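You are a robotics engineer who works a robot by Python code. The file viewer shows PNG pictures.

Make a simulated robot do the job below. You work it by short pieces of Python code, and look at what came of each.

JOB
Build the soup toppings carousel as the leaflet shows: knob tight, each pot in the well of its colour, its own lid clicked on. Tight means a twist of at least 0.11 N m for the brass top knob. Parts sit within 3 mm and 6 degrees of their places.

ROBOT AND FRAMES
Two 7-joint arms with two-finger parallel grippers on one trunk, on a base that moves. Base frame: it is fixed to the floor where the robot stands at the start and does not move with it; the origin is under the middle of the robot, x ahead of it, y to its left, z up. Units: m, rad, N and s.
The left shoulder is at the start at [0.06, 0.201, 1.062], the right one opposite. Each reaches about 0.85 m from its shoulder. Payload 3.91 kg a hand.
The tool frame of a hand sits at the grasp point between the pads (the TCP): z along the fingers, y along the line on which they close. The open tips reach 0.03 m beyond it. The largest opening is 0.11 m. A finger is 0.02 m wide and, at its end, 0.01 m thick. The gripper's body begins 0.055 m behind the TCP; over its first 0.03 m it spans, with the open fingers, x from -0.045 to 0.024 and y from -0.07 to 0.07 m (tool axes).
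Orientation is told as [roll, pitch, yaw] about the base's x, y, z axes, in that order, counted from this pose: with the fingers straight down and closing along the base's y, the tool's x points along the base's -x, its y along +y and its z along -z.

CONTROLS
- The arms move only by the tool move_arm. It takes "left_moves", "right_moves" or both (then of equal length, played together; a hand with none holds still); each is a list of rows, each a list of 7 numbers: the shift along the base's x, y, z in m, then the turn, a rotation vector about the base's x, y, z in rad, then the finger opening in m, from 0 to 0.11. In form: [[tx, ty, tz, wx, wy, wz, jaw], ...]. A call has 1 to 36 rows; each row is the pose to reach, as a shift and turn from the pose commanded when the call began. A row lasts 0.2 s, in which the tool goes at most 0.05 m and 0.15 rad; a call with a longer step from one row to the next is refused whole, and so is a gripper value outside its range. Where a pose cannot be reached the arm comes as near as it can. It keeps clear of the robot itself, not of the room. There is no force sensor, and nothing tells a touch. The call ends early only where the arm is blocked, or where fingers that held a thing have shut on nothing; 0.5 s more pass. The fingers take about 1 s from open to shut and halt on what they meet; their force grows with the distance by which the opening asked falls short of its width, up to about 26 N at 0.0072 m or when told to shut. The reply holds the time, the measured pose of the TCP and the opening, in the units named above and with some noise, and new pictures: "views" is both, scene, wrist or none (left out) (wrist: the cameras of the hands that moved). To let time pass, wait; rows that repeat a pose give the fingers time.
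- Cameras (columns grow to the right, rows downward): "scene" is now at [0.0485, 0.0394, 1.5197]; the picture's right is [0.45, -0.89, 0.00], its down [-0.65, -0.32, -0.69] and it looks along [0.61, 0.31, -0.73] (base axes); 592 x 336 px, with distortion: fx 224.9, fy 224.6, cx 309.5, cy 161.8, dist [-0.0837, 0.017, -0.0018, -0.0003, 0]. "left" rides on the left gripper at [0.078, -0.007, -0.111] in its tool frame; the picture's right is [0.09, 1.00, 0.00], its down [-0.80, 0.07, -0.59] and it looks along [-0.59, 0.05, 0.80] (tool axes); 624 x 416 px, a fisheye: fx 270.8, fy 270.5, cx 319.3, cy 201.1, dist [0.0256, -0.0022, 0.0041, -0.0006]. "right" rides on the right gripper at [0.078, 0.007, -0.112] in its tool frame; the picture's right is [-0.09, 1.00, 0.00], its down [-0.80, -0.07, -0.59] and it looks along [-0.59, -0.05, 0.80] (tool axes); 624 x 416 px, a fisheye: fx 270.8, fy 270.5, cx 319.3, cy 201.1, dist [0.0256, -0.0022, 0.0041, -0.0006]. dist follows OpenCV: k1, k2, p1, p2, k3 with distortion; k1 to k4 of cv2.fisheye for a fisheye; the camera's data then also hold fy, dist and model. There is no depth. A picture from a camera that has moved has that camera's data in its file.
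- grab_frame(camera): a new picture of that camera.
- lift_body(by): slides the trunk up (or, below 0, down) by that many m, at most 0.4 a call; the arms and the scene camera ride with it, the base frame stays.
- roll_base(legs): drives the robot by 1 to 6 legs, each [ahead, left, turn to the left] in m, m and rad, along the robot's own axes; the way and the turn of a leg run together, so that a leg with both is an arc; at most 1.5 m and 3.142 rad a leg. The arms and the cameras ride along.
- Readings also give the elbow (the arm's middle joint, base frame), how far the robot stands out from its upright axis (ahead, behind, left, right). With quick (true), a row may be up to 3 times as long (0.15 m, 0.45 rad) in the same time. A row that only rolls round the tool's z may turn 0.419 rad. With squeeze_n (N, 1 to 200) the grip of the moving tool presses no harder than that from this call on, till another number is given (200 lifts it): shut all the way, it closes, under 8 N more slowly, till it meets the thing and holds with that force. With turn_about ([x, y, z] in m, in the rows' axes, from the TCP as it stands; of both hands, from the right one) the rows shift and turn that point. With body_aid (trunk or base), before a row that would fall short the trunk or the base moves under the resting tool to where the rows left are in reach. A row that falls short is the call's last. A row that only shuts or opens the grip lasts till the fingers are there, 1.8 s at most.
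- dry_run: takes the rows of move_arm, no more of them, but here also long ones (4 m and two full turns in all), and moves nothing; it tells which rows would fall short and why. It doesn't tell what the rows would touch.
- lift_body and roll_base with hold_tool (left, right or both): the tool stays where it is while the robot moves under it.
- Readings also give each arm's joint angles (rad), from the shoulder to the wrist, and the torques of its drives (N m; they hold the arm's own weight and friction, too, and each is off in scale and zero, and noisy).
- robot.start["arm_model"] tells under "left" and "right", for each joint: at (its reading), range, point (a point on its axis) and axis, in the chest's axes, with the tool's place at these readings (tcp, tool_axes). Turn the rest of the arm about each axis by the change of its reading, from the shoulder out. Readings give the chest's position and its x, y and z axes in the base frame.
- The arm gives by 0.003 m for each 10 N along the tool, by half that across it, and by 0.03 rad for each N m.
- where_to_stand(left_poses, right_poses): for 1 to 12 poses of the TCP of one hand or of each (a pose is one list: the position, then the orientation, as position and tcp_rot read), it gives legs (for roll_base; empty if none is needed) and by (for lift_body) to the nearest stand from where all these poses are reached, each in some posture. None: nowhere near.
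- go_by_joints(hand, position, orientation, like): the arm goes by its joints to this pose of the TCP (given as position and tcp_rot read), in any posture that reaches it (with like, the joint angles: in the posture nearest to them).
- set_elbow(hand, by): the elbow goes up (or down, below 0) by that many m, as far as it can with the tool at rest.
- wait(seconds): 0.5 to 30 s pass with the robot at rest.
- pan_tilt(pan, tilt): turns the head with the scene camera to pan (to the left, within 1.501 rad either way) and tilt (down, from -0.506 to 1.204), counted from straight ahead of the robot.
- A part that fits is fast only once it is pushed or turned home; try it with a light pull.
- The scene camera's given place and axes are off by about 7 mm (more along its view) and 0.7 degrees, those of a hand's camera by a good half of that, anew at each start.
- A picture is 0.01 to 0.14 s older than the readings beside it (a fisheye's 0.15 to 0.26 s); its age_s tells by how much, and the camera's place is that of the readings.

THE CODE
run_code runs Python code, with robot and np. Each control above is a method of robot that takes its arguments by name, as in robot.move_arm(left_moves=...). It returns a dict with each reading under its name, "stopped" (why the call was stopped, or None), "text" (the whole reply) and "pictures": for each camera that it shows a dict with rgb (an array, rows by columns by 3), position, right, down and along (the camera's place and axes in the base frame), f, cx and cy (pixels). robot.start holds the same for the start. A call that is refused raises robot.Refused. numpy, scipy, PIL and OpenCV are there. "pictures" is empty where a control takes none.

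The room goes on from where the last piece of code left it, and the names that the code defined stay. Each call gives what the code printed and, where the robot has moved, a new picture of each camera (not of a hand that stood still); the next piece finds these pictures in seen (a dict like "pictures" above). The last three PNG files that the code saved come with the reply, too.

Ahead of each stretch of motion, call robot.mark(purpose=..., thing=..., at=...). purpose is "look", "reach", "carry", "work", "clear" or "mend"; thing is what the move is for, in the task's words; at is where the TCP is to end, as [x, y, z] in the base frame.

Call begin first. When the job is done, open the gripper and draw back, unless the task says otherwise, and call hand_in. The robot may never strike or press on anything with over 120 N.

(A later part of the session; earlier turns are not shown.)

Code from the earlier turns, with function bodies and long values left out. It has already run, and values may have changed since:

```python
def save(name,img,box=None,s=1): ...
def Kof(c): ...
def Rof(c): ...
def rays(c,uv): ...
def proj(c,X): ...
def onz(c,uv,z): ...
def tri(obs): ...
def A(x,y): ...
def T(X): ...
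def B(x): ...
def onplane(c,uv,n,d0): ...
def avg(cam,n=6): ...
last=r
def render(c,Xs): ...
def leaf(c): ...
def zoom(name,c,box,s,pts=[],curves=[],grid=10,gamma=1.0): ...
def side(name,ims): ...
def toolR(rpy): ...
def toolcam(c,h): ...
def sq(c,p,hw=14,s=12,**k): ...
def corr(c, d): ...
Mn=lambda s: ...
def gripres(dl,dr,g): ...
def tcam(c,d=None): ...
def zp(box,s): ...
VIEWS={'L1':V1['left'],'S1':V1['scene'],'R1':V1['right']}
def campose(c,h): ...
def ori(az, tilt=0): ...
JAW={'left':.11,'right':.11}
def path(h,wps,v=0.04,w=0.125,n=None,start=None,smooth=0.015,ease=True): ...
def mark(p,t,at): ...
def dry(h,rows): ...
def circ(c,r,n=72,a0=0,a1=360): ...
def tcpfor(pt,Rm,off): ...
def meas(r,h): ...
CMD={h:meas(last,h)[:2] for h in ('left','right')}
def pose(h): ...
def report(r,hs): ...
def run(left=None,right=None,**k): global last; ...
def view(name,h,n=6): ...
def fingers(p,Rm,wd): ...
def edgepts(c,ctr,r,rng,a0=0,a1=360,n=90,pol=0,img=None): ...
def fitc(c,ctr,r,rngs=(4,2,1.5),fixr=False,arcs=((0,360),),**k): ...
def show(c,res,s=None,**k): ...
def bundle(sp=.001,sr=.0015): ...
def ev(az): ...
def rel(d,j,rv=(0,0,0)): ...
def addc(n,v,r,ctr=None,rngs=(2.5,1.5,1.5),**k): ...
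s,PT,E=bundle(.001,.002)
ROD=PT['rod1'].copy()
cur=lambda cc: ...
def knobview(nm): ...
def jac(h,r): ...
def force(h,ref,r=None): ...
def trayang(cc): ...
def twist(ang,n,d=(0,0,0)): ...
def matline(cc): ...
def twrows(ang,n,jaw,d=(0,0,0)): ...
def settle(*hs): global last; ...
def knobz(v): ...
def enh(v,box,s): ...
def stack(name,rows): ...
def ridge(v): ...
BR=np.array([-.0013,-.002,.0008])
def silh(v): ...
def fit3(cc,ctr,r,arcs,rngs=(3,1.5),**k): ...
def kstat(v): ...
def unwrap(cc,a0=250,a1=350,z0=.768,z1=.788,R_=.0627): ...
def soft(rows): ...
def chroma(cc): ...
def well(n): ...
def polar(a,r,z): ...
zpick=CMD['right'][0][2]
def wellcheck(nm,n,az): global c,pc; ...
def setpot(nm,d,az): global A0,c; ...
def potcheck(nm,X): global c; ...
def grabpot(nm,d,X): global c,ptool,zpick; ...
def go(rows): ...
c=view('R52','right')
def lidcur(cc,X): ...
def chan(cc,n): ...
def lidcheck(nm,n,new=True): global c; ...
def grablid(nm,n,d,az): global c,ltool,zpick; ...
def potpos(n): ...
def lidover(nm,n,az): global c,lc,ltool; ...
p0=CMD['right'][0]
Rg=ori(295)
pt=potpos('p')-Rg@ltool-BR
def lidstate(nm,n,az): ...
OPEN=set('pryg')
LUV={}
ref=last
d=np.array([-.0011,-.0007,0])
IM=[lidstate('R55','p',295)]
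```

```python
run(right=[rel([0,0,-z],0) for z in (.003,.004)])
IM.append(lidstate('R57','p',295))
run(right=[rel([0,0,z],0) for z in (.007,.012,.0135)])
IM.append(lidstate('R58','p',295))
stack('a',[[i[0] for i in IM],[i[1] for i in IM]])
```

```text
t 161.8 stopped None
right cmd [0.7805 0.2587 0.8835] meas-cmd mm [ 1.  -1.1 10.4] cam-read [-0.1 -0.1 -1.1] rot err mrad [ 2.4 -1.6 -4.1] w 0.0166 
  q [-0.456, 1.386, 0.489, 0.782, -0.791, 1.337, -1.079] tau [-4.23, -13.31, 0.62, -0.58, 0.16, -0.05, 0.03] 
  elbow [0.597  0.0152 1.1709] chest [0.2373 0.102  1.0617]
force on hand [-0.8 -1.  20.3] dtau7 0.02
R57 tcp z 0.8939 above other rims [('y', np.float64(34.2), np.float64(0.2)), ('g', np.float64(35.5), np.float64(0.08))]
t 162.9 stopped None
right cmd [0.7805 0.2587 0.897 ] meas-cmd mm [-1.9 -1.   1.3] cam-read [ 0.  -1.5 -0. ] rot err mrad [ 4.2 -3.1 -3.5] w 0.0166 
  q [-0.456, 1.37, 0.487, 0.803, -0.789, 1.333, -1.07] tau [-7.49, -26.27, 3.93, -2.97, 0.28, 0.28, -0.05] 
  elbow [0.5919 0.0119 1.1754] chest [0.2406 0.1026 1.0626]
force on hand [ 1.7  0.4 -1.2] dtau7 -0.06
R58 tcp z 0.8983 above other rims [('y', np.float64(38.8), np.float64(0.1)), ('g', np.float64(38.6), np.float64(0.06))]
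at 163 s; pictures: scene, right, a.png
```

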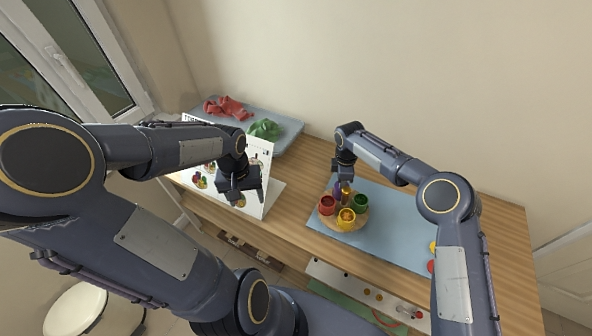

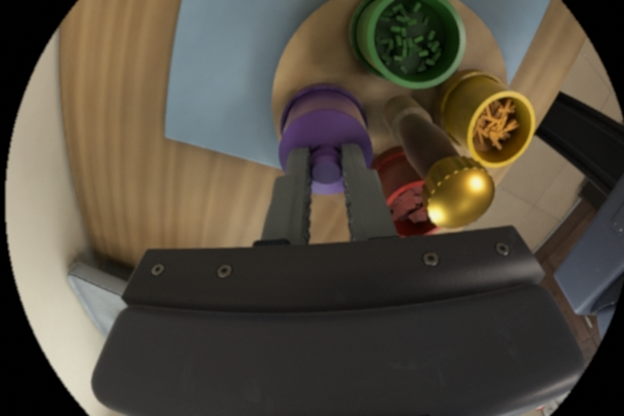

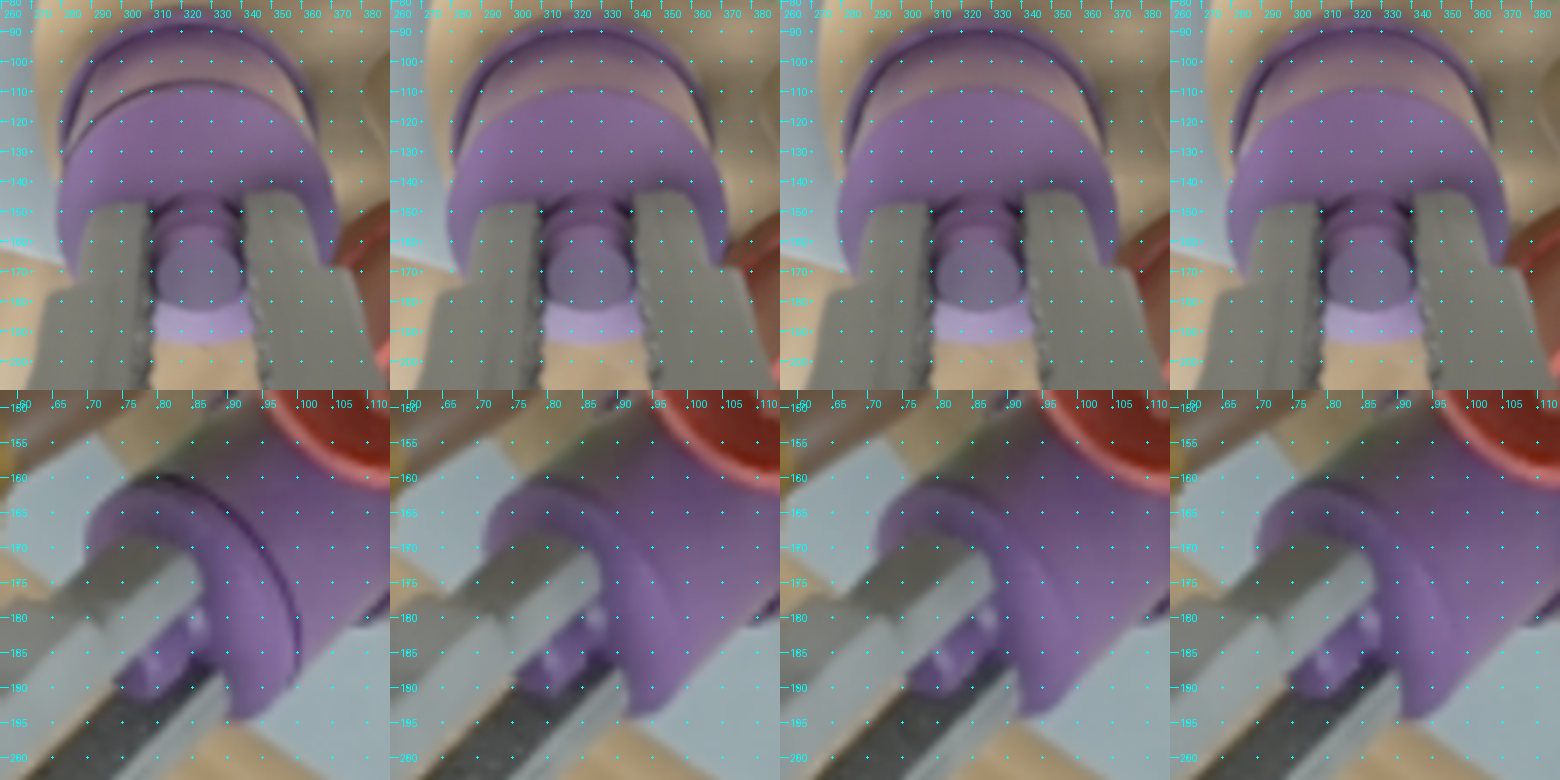

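```python
X=PT['glid']; pr=np.r_[X[:2],.815]-BR; p0=CMD['right'][0].copy(); dz=np.array([0,0,-.0052])
mark('reach','green lid',pr)
def release(wps,dz,**k):
    JAW['right']=.036; p,Rm=CMD['right']
    rows=soft(path('right',wps,start=(p+dz,Rm),smooth=.01,**k))
    return [rel(dz*.8,0),rel(dz,0),rel(dz,.036)]+[[q[0],q[1],q[2]+float(dz[2])]+q[3:] for q in rows]
go(release([(p0+[0,0,.035],None,.038),(polar(350,.075,.945),ori(292),.04),(polar(300,.12,.94),ori(285),.04),(pr+[0,.035,.065],ori(271),.04),(pr+[0,0,.028],ori(270),.04)],dz))
OPEN.discard('p')
d=lidcheck('R59','g')
cl=view('L59','left');zoom('a',cl,(20,40,180,210),6,gamma=.7)
```

```text
20 every row is in reach
t 167.6 stopped None
right cmd [ 0.7377 -0.1988  0.8422] meas-cmd mm [-3.  -3.4  0.7] cam-read [ 0.9  1.  -1.3] rot err mrad [4.4 0.2 2.9] w 0.0398 
  q [0.483, 0.789, 0.382, 1.623, -0.833, 0.878, -1.21] tau [-5.97, -20.28, 3.79, -2.59, -0.02, 0.04, 0.03] 
  elbow [ 0.5084 -0.2855  1.2459] chest [0.2397 0.1008 1.0612]
(array([ 0.737 , -0.2028,  0.7795]), np.float64(0.027386122781644758), np.float64(0.12211776269952594)) [ 0.0024 -0.0006 -0.0634]
at 168 s; pictures: scene, right, b.png, a.png
```

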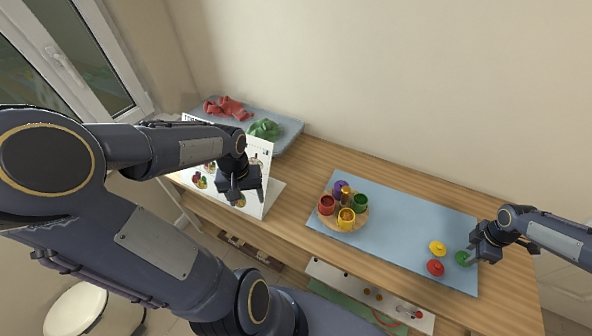

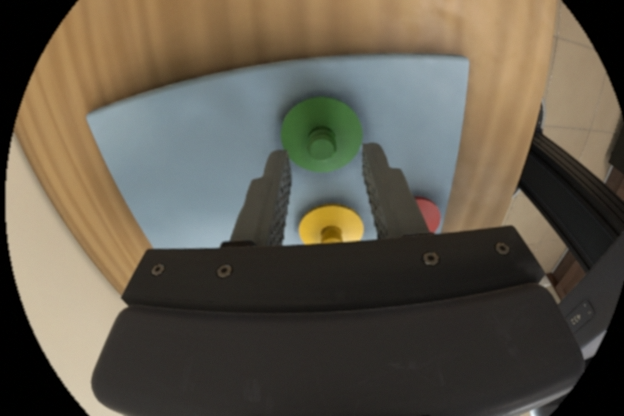

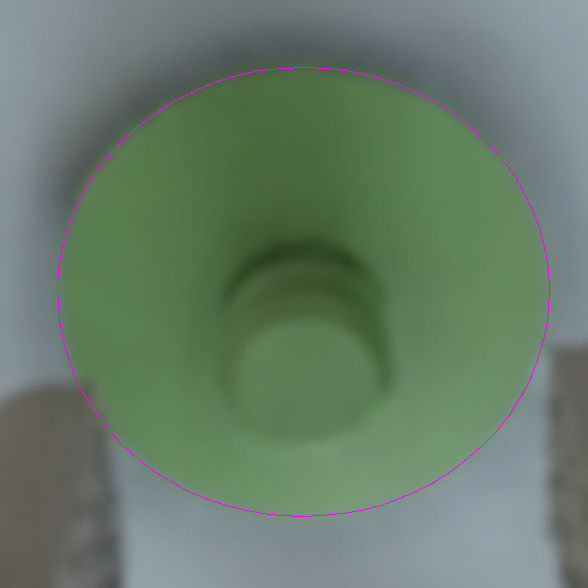

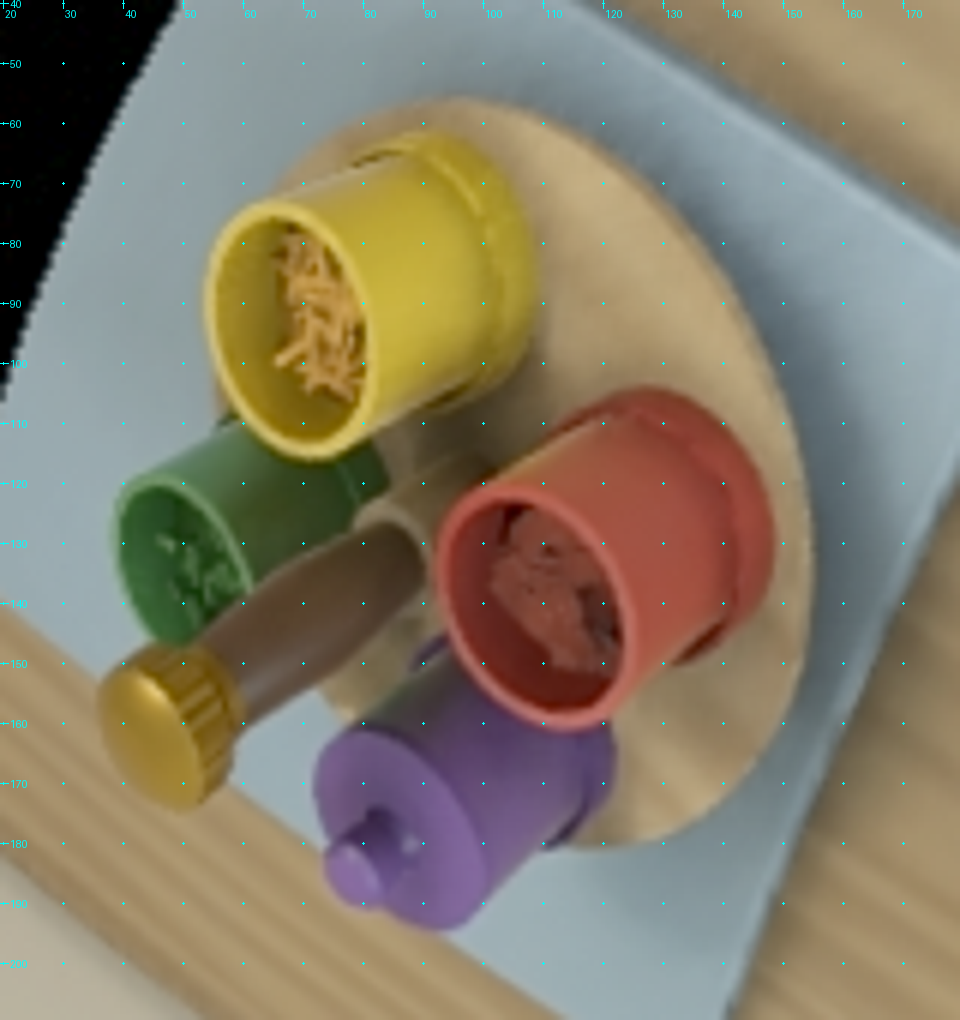

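```python
grablid('R60','g',d,270)
p0=CMD['right'][0];Rg=ori(270)
pt=potpos('g')-Rg@ltool-BR+[-.0005,-.0007,0]; pt[2]=.925
mark('carry','green lid',pt-[0,0,.03])
go(soft(path('right',[(p0+[0,0,.045],None,0),(p0+[.005,.06,.10],None,0),(pt+[0,-.035,.012],Rg,0),(pt,Rg,0)],v=.04,smooth=.012)))
d=lidover('R61','g',270)
```

```text
t 169.1 stopped None
right cmd [ 0.7401 -0.1993  0.8153] meas-cmd mm [ 0.1 -1.   0.8] cam-read [ 1.8  1.4 -0.4] rot err mrad [4.1 1.7 1.5] w 0.0167 
  q [0.476, 0.853, 0.353, 1.599, -0.862, 0.838, -1.194] tau [-6.41, -19.93, 3.36, -1.95, 0.13, -0.02, 0.04] 
  elbow [ 0.5211 -0.2857  1.2296] chest [0.2397 0.1007 1.0612]
force on hand [ 0.3 -0.7  1.3] dtau7 0.01
lid in tool [ 0.0015 -0.0002  0.0341] [ 0.7403 -0.2017  0.7819] 0.2698264119167804
15 every row is in reach
t 173.2 stopped None
right cmd [0.76   0.1799 0.925 ] meas-cmd mm [-2.8 -1.5  2.1] cam-read [ 0.6 -1.5 -0.6] rot err mrad [2.  2.7 2.1] w 0.0167 
  q [-0.321, 1.11, 0.459, 1.18, -0.745, 1.234, -0.62] tau [-6.4, -23.24, 4.35, -3.42, 0.05, -0.13, 0.05] 
  elbow [ 0.5785 -0.0649  1.2388] chest [0.2399 0.1022 1.0619]
tray (array([0.7304, 0.2271, 0.807 ]), 0.095, np.float64(0.08538897586996838))
inner (array([0.7592, 0.177 , 0.857 ]), 0.0235, np.float64(0.14678583765675746)) lid [0.7573 0.177  0.893 ] d [ 0.0019  0.0001 -0.036 ] model d [ 0.0021  0.0001 -0.036 ]
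at 173 s; pictures: scene, right, a.png, b.png
```

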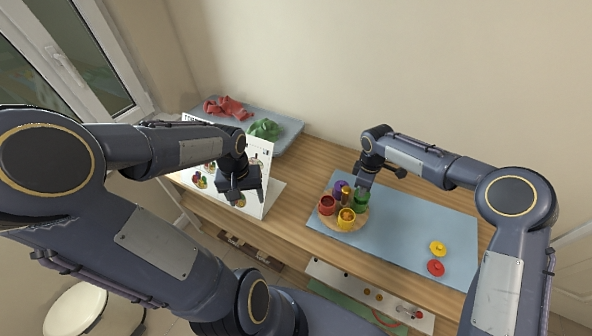

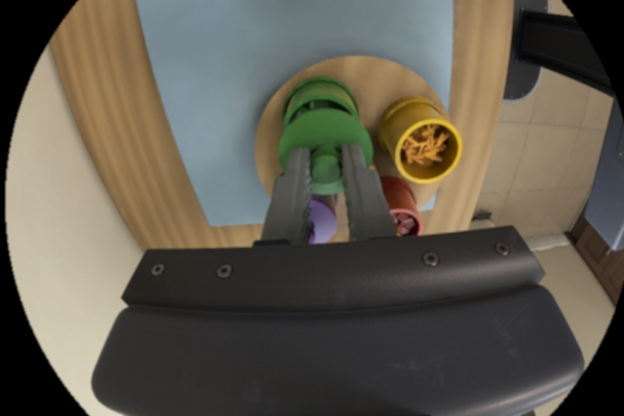

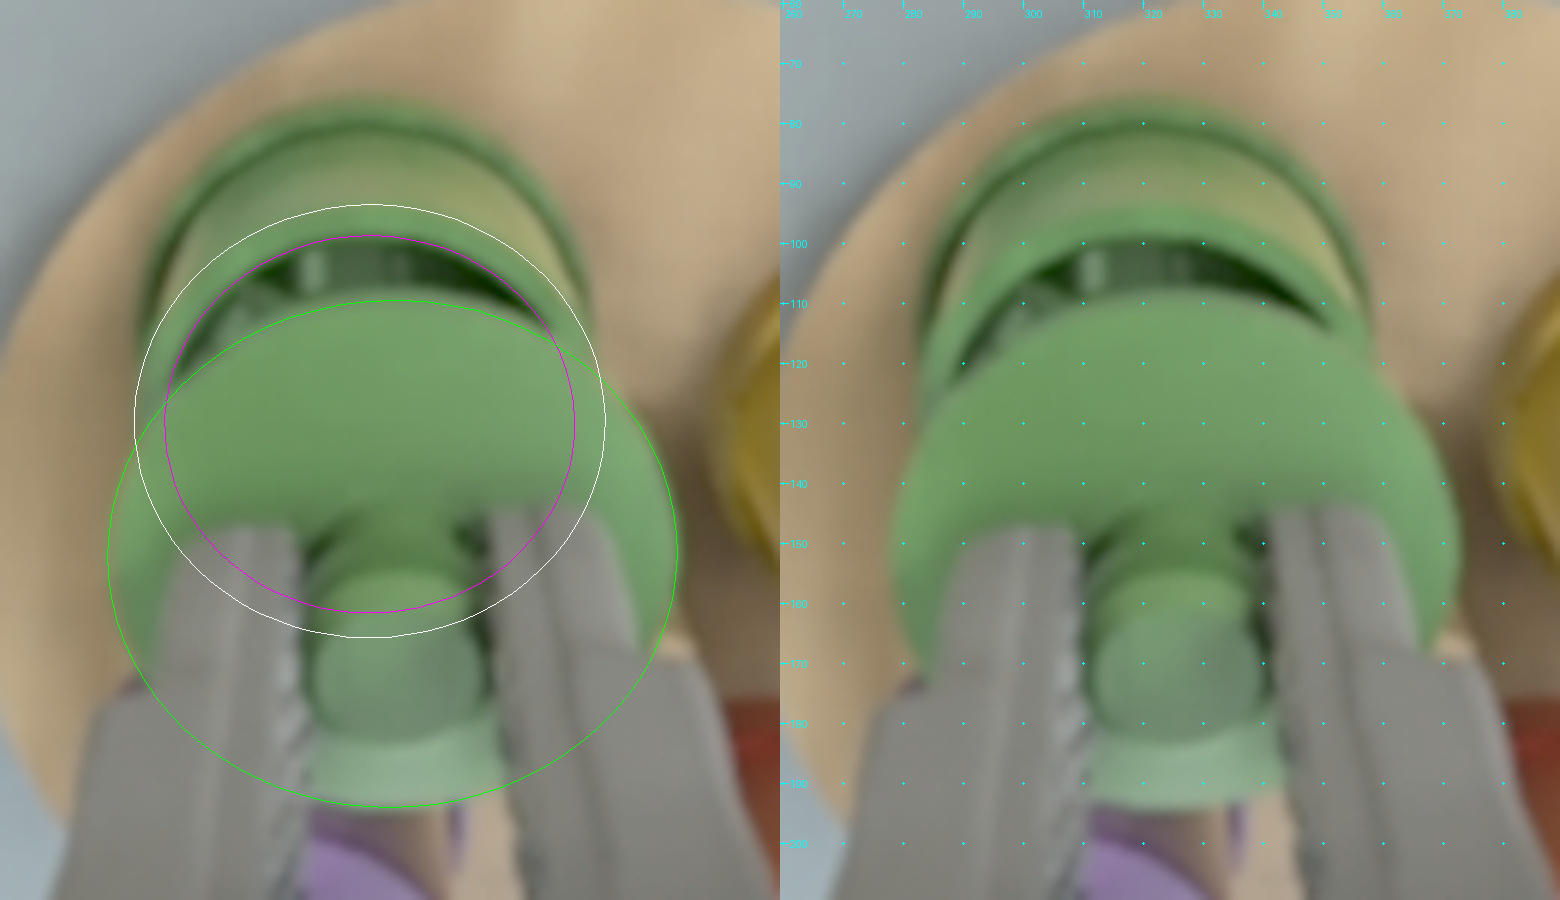

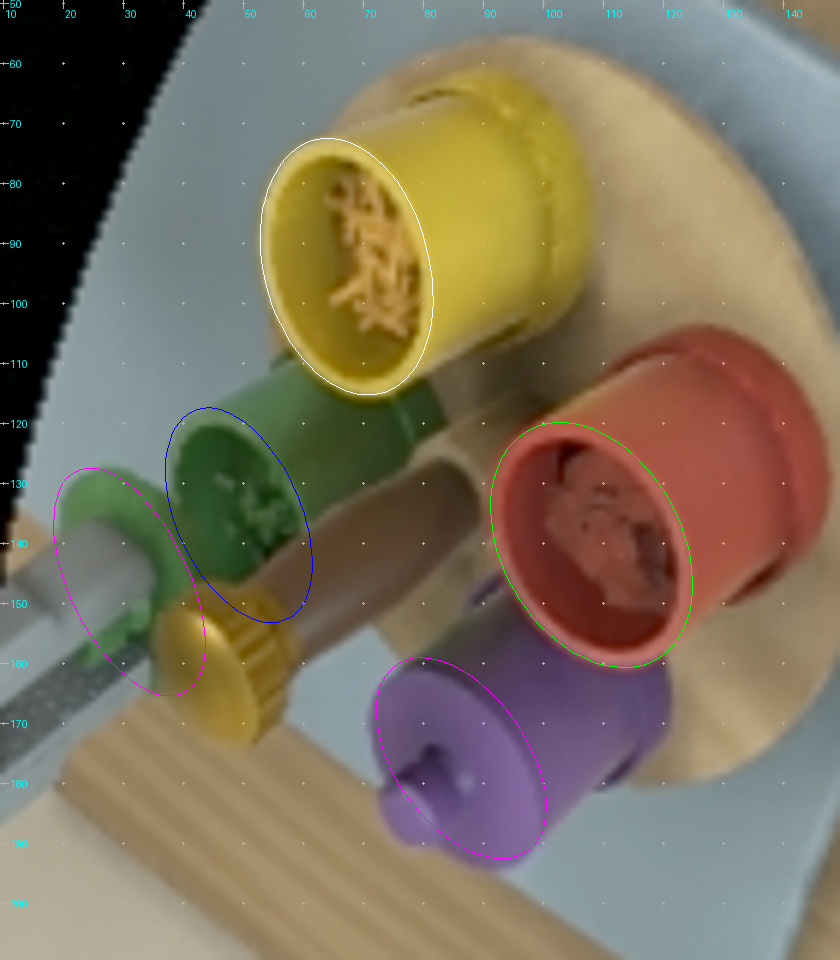

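```python
def click(k,n,d,az):
    global ref,IM
    ref=last; mark('work',{'g':'green','y':'yellow','r':'red'}[n]+' lid',CMD['right'][0]+d-[0,0,.033])
    run(right=[rel(d+[0,0,-z],0) for z in (.007,.016,.023,.028,.032,.0355,.039,.041)])
    IM=[lidstate(f'R{k}a',n,az)]
    run(right=[rel([0,0,z],0) for z in (.007,.0125,.014)])
    IM.append(lidstate(f'R{k}b',n,az))
    side('a',[IM[0][0],IM[1][0],IM[0][1],IM[1][1]])
click(62,'g',d,270)
```

```text
t 175.1 stopped None
right cmd [0.7619 0.1799 0.884 ] meas-cmd mm [-1.6 -1.5 10.6] cam-read [ 1.   0.2 -2.1] rot err mrad [5.  1.4 1.4] w 0.0168 
  q [-0.309, 1.168, 0.435, 1.175, -0.764, 1.175, -0.621] tau [-3.77, -9.57, -0.05, -0.76, -0.1, -0.77, 0.0] 
  elbow [ 0.5931 -0.0579  1.2203] chest [0.2388 0.1022 1.062 ]
force on hand [-3.4 -2.9 25.7] dtau7 -0.05
R62a tcp z 0.8946 above other rims []
t 176.0 stopped None
right cmd [0.7619 0.1799 0.898 ] meas-cmd mm [-1.2 -2.9  0.6] cam-read [-0.7  1.5  0.2] rot err mrad [6.2 5.3 1.3] w 0.0167 
  q [-0.307, 1.154, 0.436, 1.18, -0.757, 1.182, -0.627] tau [-6.98, -24.14, 4.14, -3.86, -0.21, 0.2, 0.01] 
  elbow [ 0.5915 -0.0579  1.2248] chest [0.2403 0.1011 1.0609]
force on hand [ 0.1  1.5 -2.1] dtau7 -0.04
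R62b tcp z 0.8986 above other rims []
at 176 s; pictures: scene, right, a.png
```

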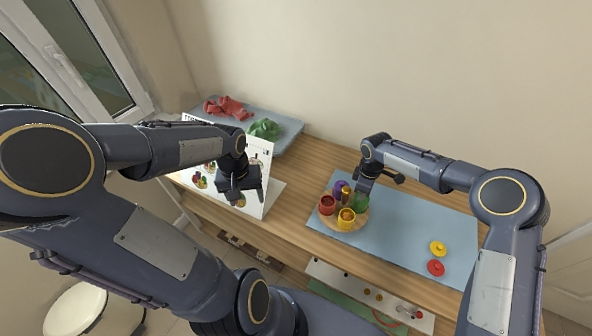

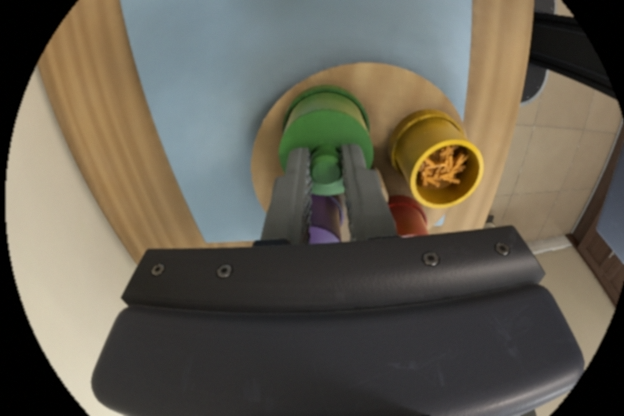

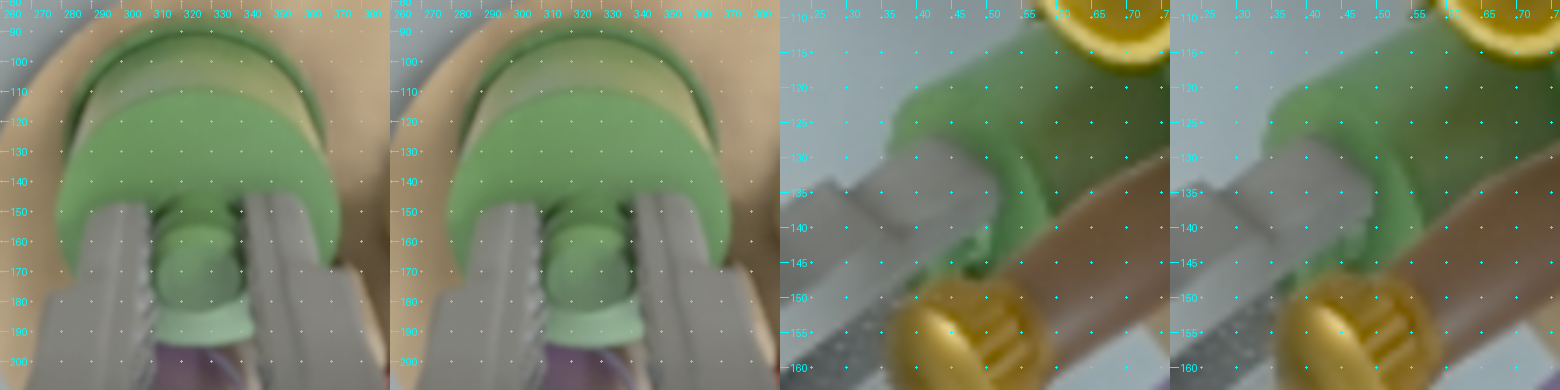

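```python
X=PT['ylid']; pr=np.r_[X[:2],.815]-BR; p0=CMD['right'][0].copy(); dz=np.array([0,0,-.006])
mark('reach','yellow lid',pr)
go(release([(p0+[0,0,.025],None,.038),(p0+[-.003,-.05,.035],ori(268),.04),(pr+[0,.035,.065],ori(256),.04),(pr+[0,0,.028],ori(255),.04)],dz))
OPEN.discard('g')
d=lidcheck('R63','y'); assert np.linalg.norm(d[:2])<.005
grablid('R64','y',d*[.7,.7,1],255)
p0=CMD['right'][0];Rg=ori(250)
pt=potpos('y')-Rg@ltool-BR+[0,-.0005,0]; pt[2]=.925
mark('carry','yellow lid',pt-[0,0,.03])
go(soft(path('right',[(p0+[0,0,.045],None,0),(p0+[-.015,.06,.105],None,0),(pt+[0,-.035,.014],Rg,0),(pt,Rg,0)],v=.04,smooth=.012)))
d=lidover('R65','y',250)
```

```text
15 every row is in reach
t 180.7 stopped None
right cmd [ 0.7365 -0.114   0.8422] meas-cmd mm [ 0.1 -3.   0.2] cam-read [ 1.4 -1.3 -0.2] rot err mrad [-0.4  2.8  3.2] w 0.0395 
  q [0.264, 0.827, 0.314, 1.663, -0.819, 0.848, -0.754] tau [-6.52, -19.55, 3.87, -2.96, 0.01, -0.04, -0.01] 
  elbow [ 0.5371 -0.2409  1.2566] chest [0.2409 0.101  1.0632]
(array([ 0.7362, -0.1158,  0.7795]), np.float64(0.027286363383977563), np.float64(0.10559400755835417)) [-0.0003  0.0012 -0.0629]
t 182.4 stopped None
right cmd [ 0.7362 -0.1132  0.8158] meas-cmd mm [-2.6 -0.7  1.8] cam-read [ 0.4 -1.  -1.4] rot err mrad [ 2.6 -0.1  3.1] w 0.0168 
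  q [0.258, 0.878, 0.283, 1.667, -0.852, 0.787, -0.724] tau [-6.39, -20.21, 3.72, -2.24, 0.04, 0.02, -0.02] 
  elbow [ 0.5469 -0.2374  1.2439] chest [0.2409 0.101  1.0632]
force on hand [ 0.9  0.1 -0.8] dtau7 -0.01
lid in tool [ 0.0027 -0.0003  0.0363] [ 0.7333 -0.1164  0.7813] 0.0982641896206036
13 every row is in reach
t 186.1 stopped None
right cmd [0.6822 0.2027 0.925 ] meas-cmd mm [-1.1 -0.6 -1.5] cam-read [ 1.  -1.7  0.1] rot err mrad [-0.   4.1  1.5] w 0.0168 
  q [-0.424, 1.019, 0.41, 1.429, -0.698, 1.105, -0.096] tau [-5.14, -21.17, 4.08, -3.68, 0.06, 0.09, -0.03] 
  elbow [ 0.5599 -0.0517  1.2714] chest [0.2399 0.102  1.0617]
tray (array([0.7313, 0.2277, 0.807 ]), 0.095, np.float64(0.09771142208344305))
inner (array([0.6806, 0.1989, 0.857 ]), 0.0235, np.float64(0.09206814403764396)) lid [0.6803 0.1995 0.8871] d [ 0.0003 -0.0005 -0.0301] model d [-0.0001 -0.0009 -0.0301]
at 186 s; pictures: scene, right, a.png, b.png
```

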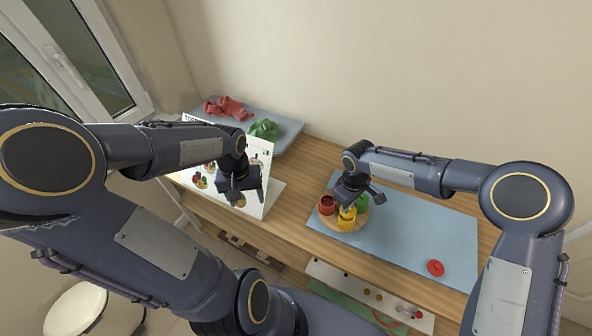

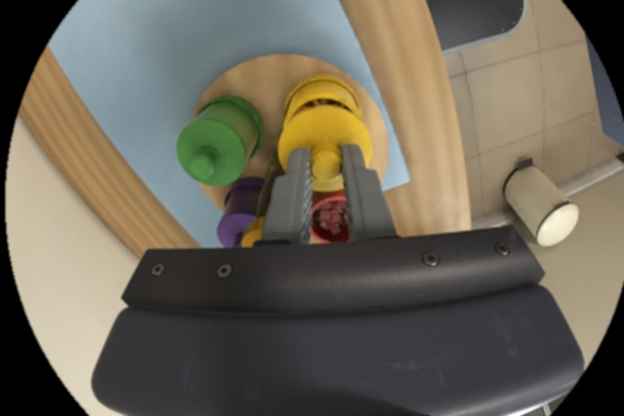

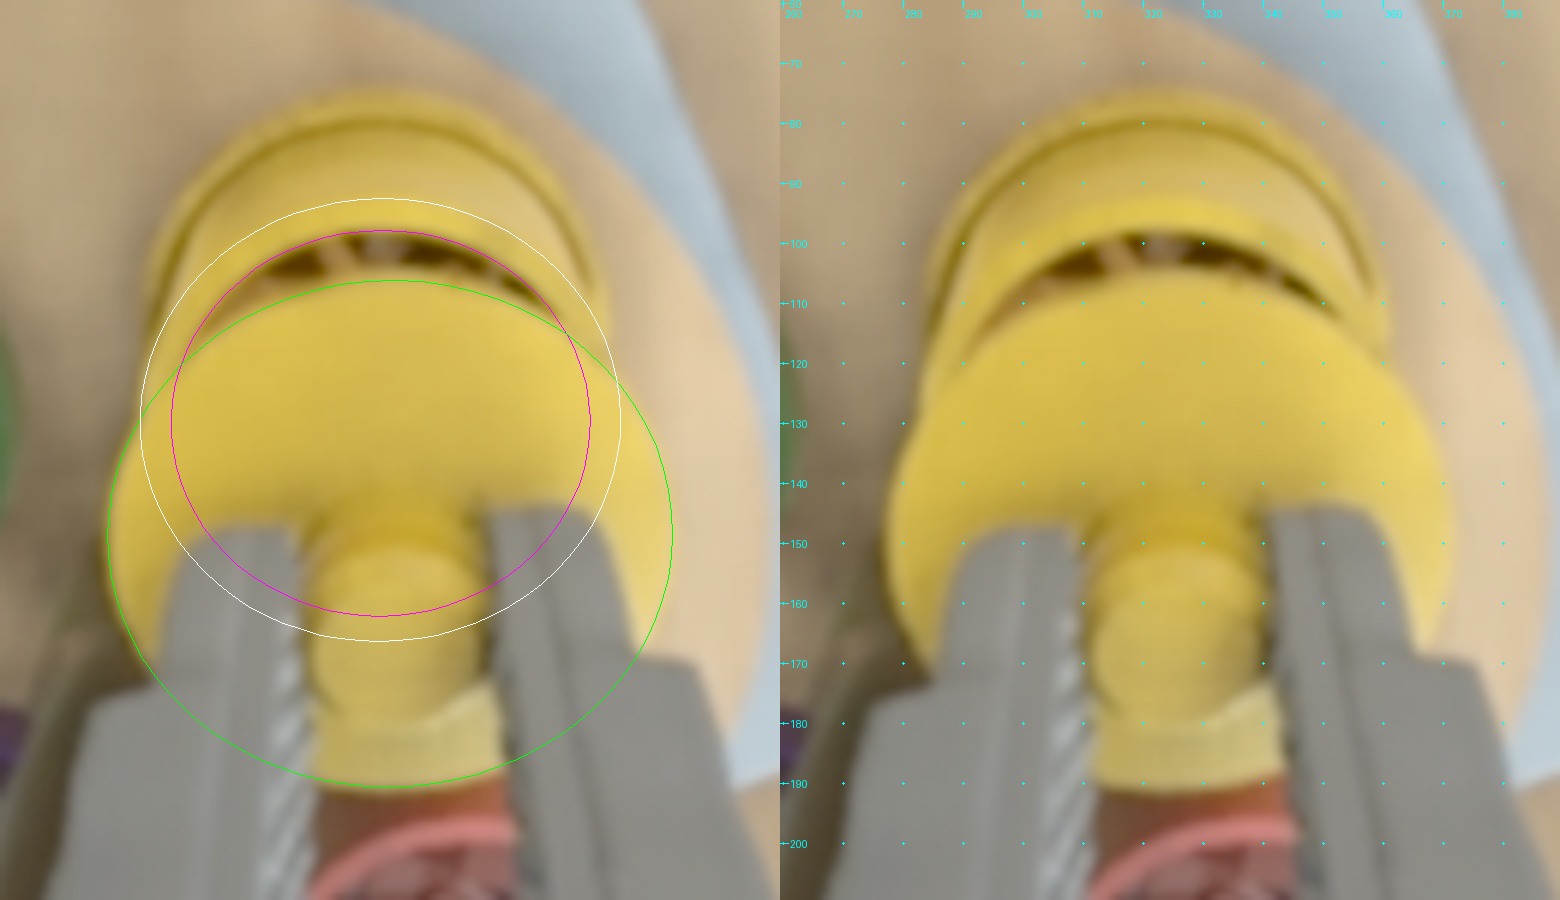

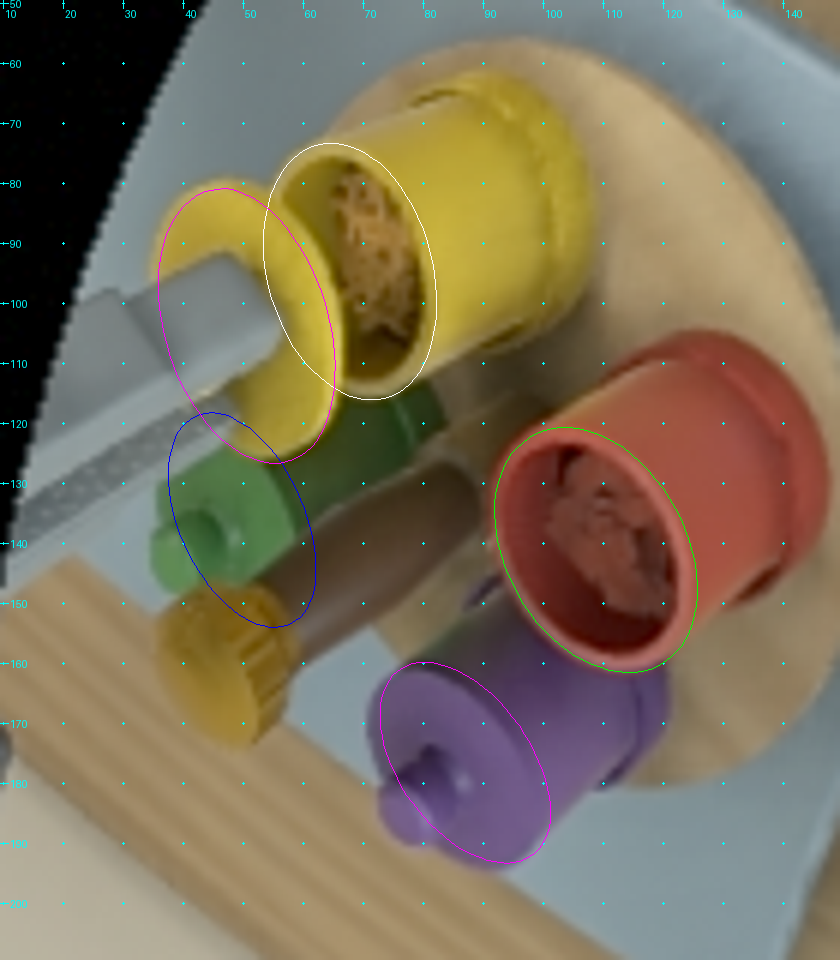

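```python
click(66,'y',np.array([.0006,.0003,0]),250)
```

```text
t 188.0 stopped None
right cmd [0.6828 0.203  0.884 ] meas-cmd mm [-2.4 -1.9  9.7] cam-read [-0.1 -1.  -0.1] rot err mrad [ 0.5 -0.9  2.4] w 0.0169 
  q [-0.422, 1.068, 0.38, 1.443, -0.726, 1.038, -0.082] tau [-3.15, -7.19, -0.67, -0.91, -0.25, -0.94, 0.02] 
  elbow [ 0.5687 -0.043   1.2571] chest [0.2377 0.1013 1.0627]
force on hand [-4.4 -4.8 30.1] dtau7 0.05
R66a tcp z 0.8937 above other rims []
t 189.0 stopped None
right cmd [0.6828 0.203  0.898 ] meas-cmd mm [-1.4 -2.2  0.8] cam-read [ 1.   0.3 -1.2] rot err mrad [-0.   1.3  1. ] w 0.0168 
  q [-0.422, 1.054, 0.384, 1.447, -0.717, 1.047, -0.086] tau [-5.85, -21.23, 4.4, -3.6, 0.09, 0.12, -0.03] 
  elbow [ 0.5666 -0.0458  1.2604] chest [0.2395 0.1014 1.0625]
force on hand [ 0.6 -0.2 -0.7] dtau7 0.0
R66b tcp z 0.8988 above other rims []
at 189 s; pictures: scene, right, a.png
```

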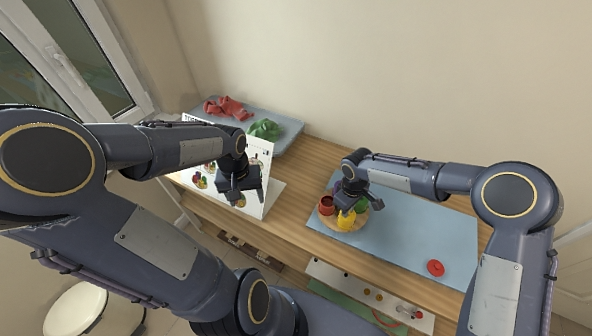

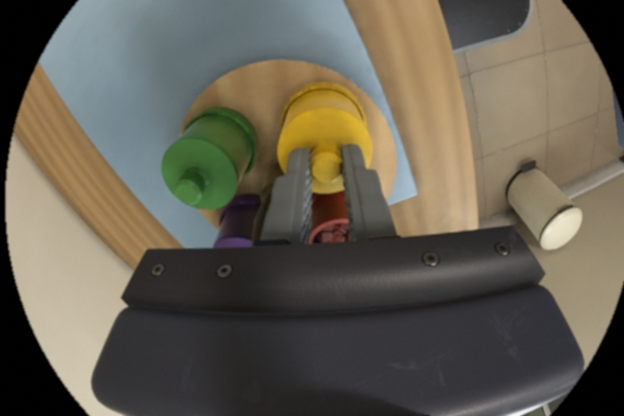

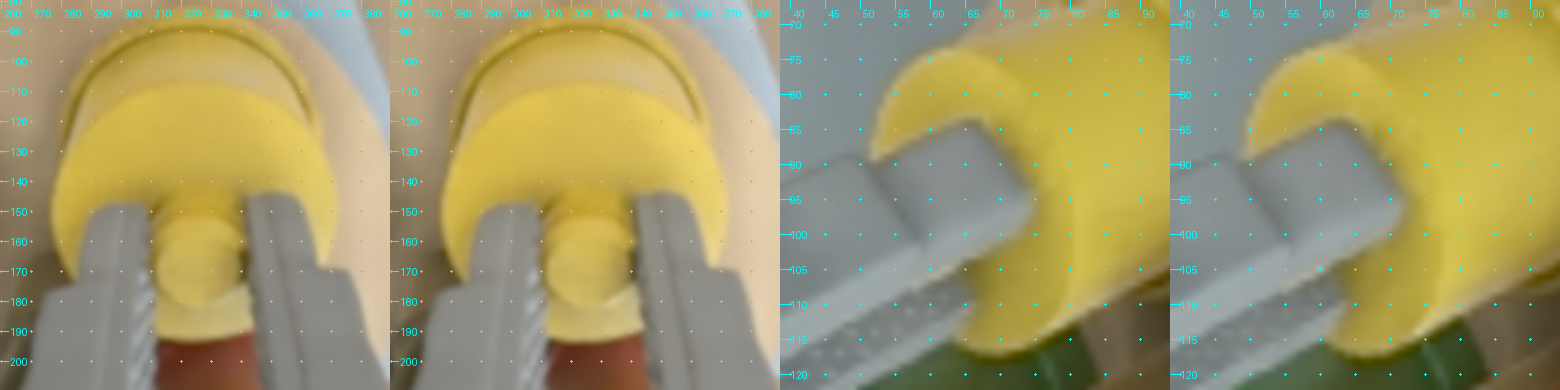

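```python
X=PT['rlid']; pr=np.r_[X[:2],.815]-BR; p0=CMD['right'][0].copy(); dz=np.array([0,0,-.0055])
mark('reach','red lid',pr)
go(release([(p0+[0,0,.025],None,.038),(p0+[-.005,-.05,.035],ori(248),.04),(pr+[0,.035,.065],ori(236),.04),(pr+[0,0,.028],ori(235),.04)],dz))
OPEN.discard('y')
d=lidcheck('R67','r'); assert np.linalg.norm(d[:2])<.005
grablid('R68','r',d*[.7,.7,1],235)
p0=CMD['right'][0];Rg=ori(225)
pt=potpos('r')-Rg@ltool-BR+[0,-.0005,0]; pt[2]=.925
mark('carry','red lid',pt-[0,0,.03])
go(soft(path('right',[(p0+[0,0,.045],None,0),(p0+[-.003,.06,.105],None,0),(polar(235,.12,.947),Rg,0),(polar(165,.07,.947),Rg,0),(pt+[-.003,-.001,.014],Rg,0),(pt,Rg,0)],v=.04,smooth=.01)))
d=lidover('R69','r',225)
```

```text
16 every row is in reach
t 193.0 stopped None
right cmd [ 0.6686 -0.1148  0.8422] meas-cmd mm [-2.  -5.3  1.8] cam-read [-0.3 -0.7 -0.9] rot err mrad [ 1.4  4.9 -1.9] w 0.0387 
  q [0.225, 0.691, 0.215, 1.934, -0.822, 0.688, -0.332] tau [-4.77, -17.92, 2.71, -1.83, 0.03, -0.05, -0.05] 
  elbow [ 0.5061 -0.2365  1.2919] chest [0.2399 0.0993 1.0618]
(array([ 0.6676, -0.1189,  0.7795]), np.float64(0.027287008048055224), np.float64(0.11063382167997415)) [ 0.001   0.0011 -0.0645]
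t 195.3 stopped None
right cmd [ 0.6693 -0.114   0.8142] meas-cmd mm [-3.8 -3.7  1.1] cam-read [-0.2 -0.1 -0.7] rot err mrad [ 5.   2.3 -2.9] w 0.0166 
  q [0.209, 0.761, 0.166, 1.932, -0.878, 0.613, -0.283] tau [-5.37, -17.05, 3.35, -2.15, 0.11, -0.12, -0.05] 
  elbow [ 0.5247 -0.2334  1.2739] chest [0.2399 0.0993 1.0619]
force on hand [-0.3 -1.2  0.6] dtau7 0.0
lid in tool [-0.0003 -0.0001  0.0336] [ 0.6657 -0.1174  0.7816] 0.2527792268794921
16 every row is in reach
t 199.6 stopped None
right cmd [0.7028 0.2791 0.925 ] meas-cmd mm [-3.7 -1.6  2. ] cam-read [-0.5 -1.  -0.5] rot err mrad [ 0.2 -1.4  0.1] w 0.0166 
  q [-0.586, 1.187, 0.353, 1.1, -0.62, 1.22, 0.293] tau [-6.53, -24.21, 3.37, -3.87, 0.05, -0.07, 0.06] 
  elbow [0.5582 0.0194 1.2407] chest [0.2403 0.1027 1.0614]
tray (array([0.7303, 0.2263, 0.807 ]), 0.095, np.float64(0.1151765389199314))
inner (array([0.7009, 0.2763, 0.857 ]), 0.0235, np.float64(0.08748112527922006)) lid [0.6994 0.2776 0.8934] d [ 0.0014 -0.0013 -0.0364] model d [ 0.0023  0.0001 -0.0364]
at 200 s; pictures: scene, right, a.png, b.png
```

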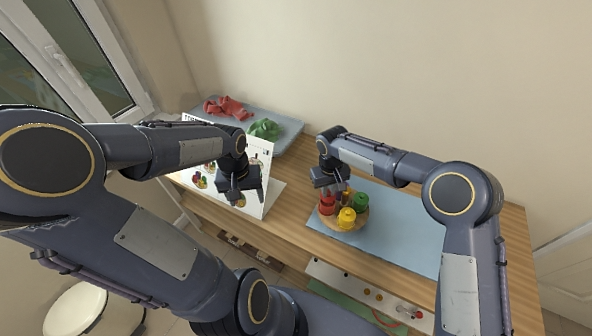

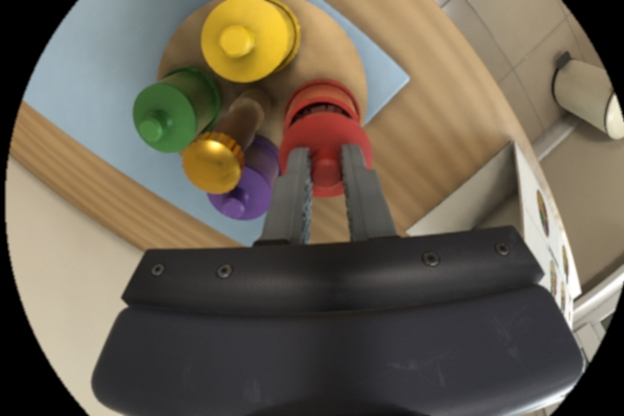

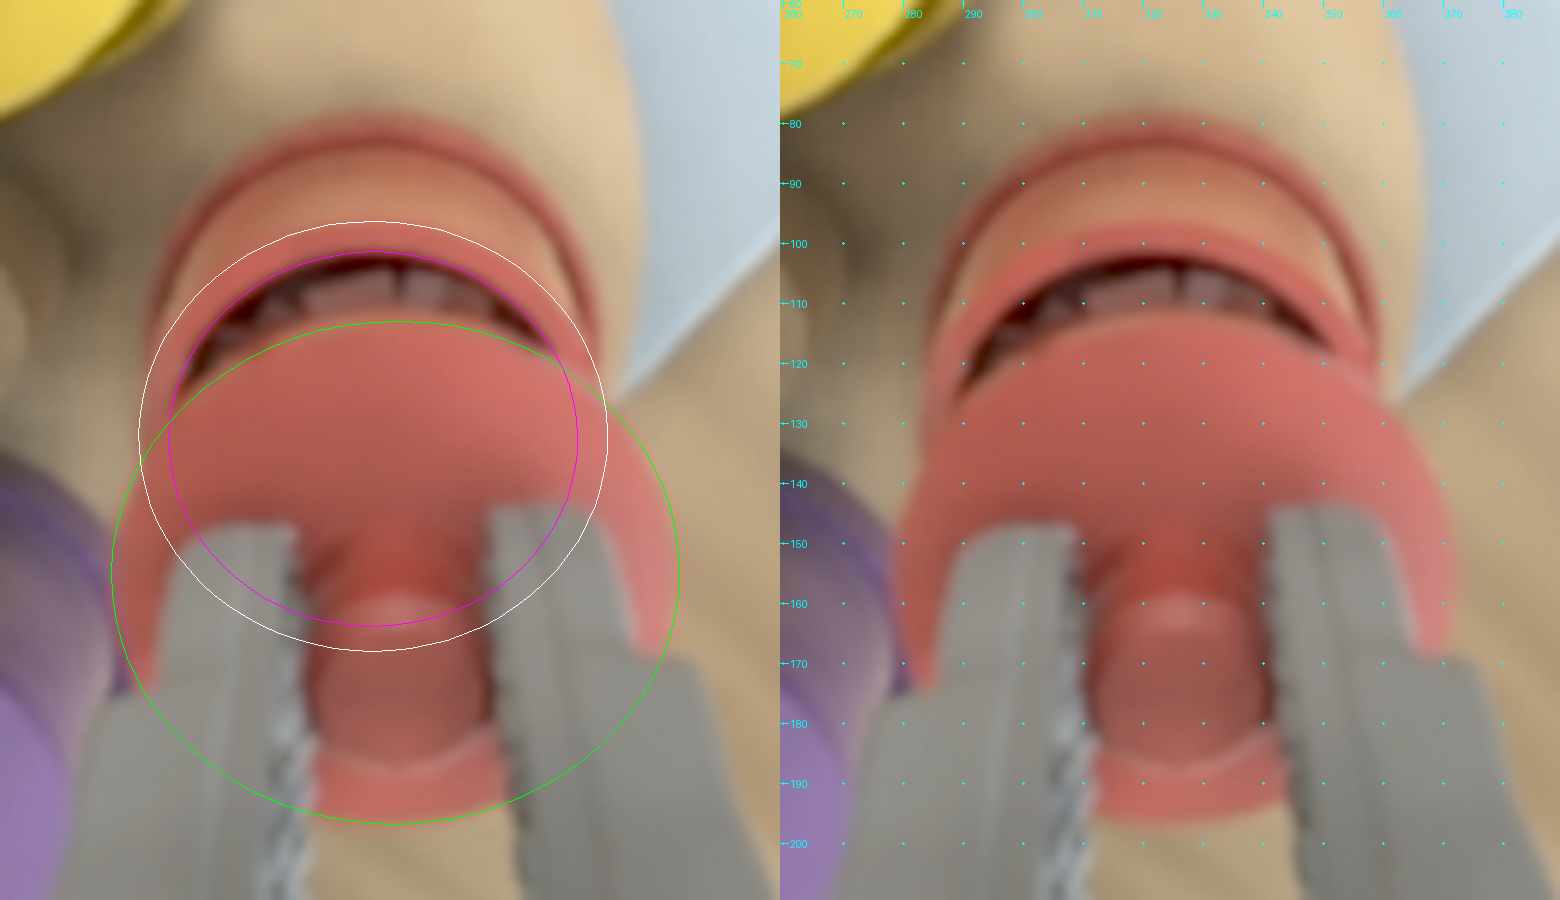

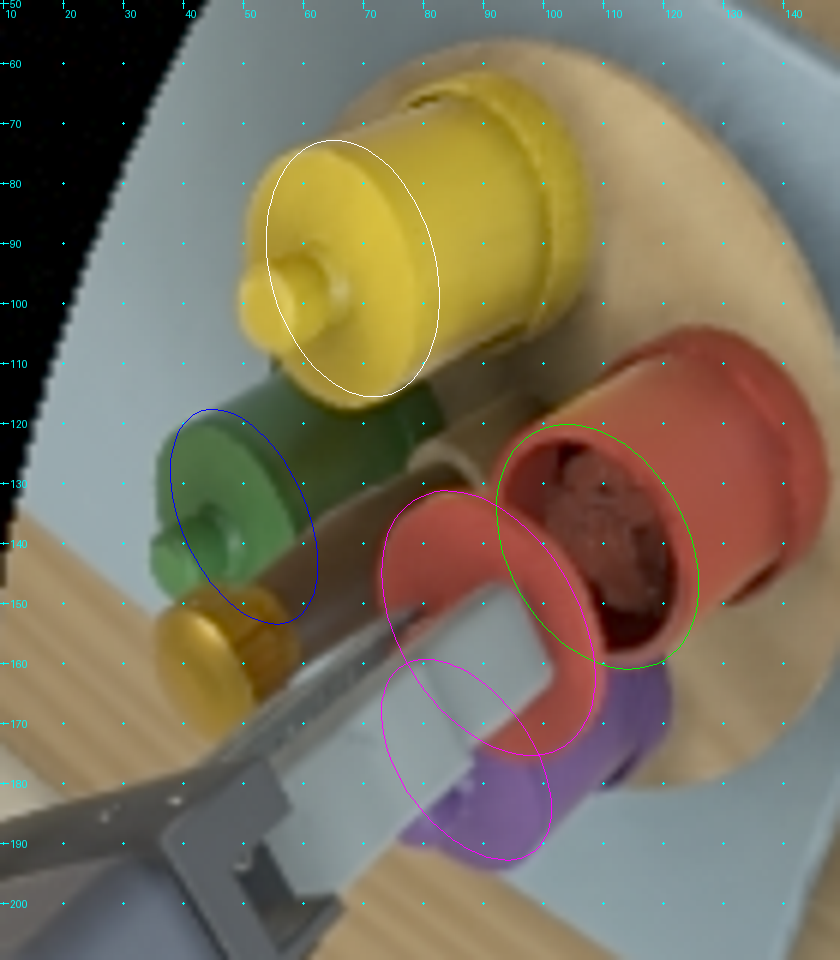

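```python
click(70,'r',np.array([.0014,-.0012,0]),225)
```

```text
t 201.4 stopped None
right cmd [0.7042 0.2779 0.884 ] meas-cmd mm [-2.8  0.1  9.7] cam-read [-0.  -0.2  0.5] rot err mrad [ 1.8 -4.7  0.7] w 0.0167 
  q [-0.576, 1.239, 0.328, 1.11, -0.634, 1.15, 0.297] tau [-1.41, -11.45, -1.82, -1.32, -0.54, -0.3, 0.01] 
  elbow [0.5651 0.0228 1.2255] chest [0.239  0.1035 1.0625]
force on hand [-5.1  0.2 24.4] dtau7 -0.05
R70a tcp z 0.8937 above other rims []
t 202.4 stopped None
right cmd [0.7042 0.2779 0.898 ] meas-cmd mm [-2.7 -2.2 -1.4] cam-read [ 0.4 -0.2  0.3] rot err mrad [6.7 3.  0.3] w 0.0166 
  q [-0.571, 1.227, 0.332, 1.117, -0.625, 1.154, 0.291] tau [-5.23, -25.61, 2.92, -4.43, -0.42, 0.28, -0.02] 
  elbow [0.5633 0.0206 1.226 ] chest [0.2397 0.1019 1.0625]
force on hand [-1.2  2.5 -2.2] dtau7 -0.08
R70b tcp z 0.8966 above other rims []
at 202 s; pictures: scene, right, a.png
```

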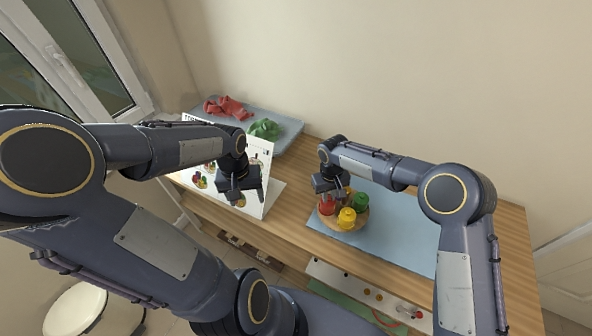

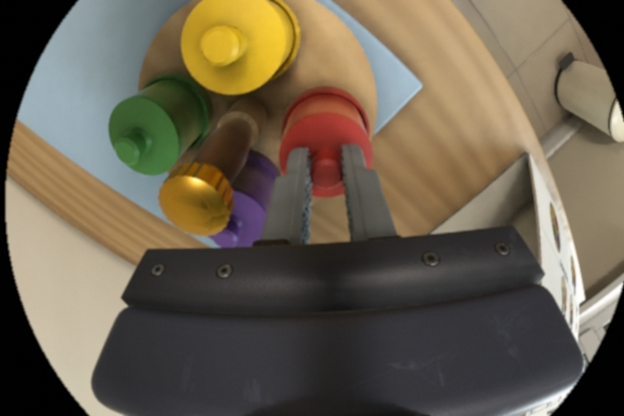

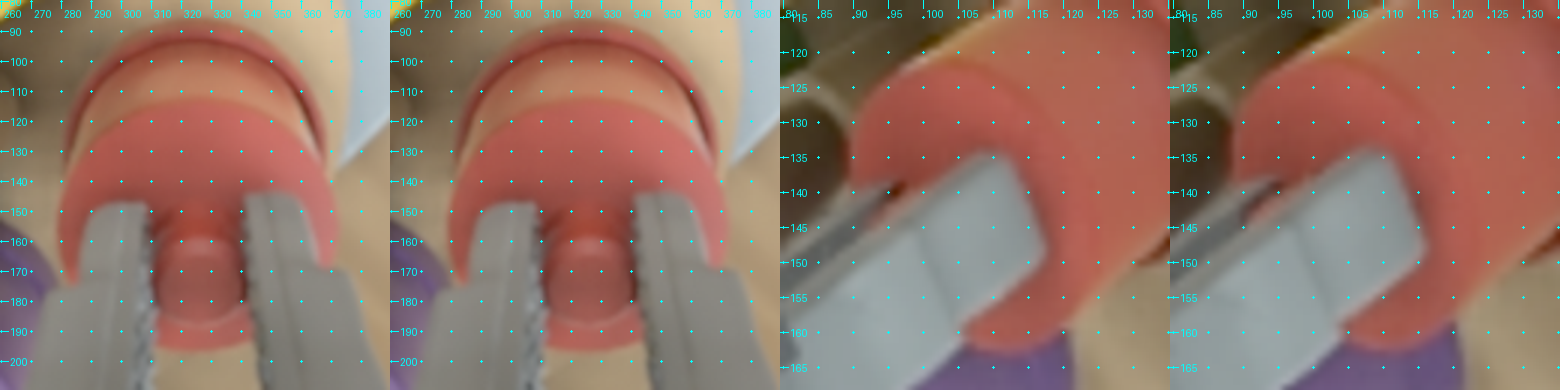

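```python
p0=CMD['right'][0].copy(); dz=np.array([0,0,-.006]); pe=np.array([.655,.135,1.01])
mark('clear','finished carousel',pe)
go(release([(p0+[0,0,.045],None,.04),(p0+[-.025,-.02,.10],None,.06),(pe,None,.09)],dz))
c=view('R71','right',10);cl=view('L71','left',10);cs=view('S71','scene')
zoom('a',cl,(20,40,180,210),6,gamma=.75)
uv=proj(c,[*ROD[:2],.85])[0]; sq(c,uv,100,5,gamma=.75).save('b.png')
zoom('c',cs,(160,90,500,310),4,grid=0)
```

```text
13 every row is in reach
t 205.6 stopped None
right cmd [0.655 0.135 1.01 ] meas-cmd mm [-1.5 -2.2  1.1] cam-read [-0.5  0.   1.2] rot err mrad [ 2.5  4.3 -0.8] w 0.0907 
  q [-0.384, 0.698, 0.394, 1.606, -0.548, 1.189, 0.222] tau [-5.57, -16.14, 3.61, -3.93, 0.04, 0.06, 0.07] 
  elbow [ 0.4998 -0.1155  1.3351] chest [0.2397 0.1022 1.0621]
at 206 s; pictures: scene, right, a.png, b.png, c.png
```

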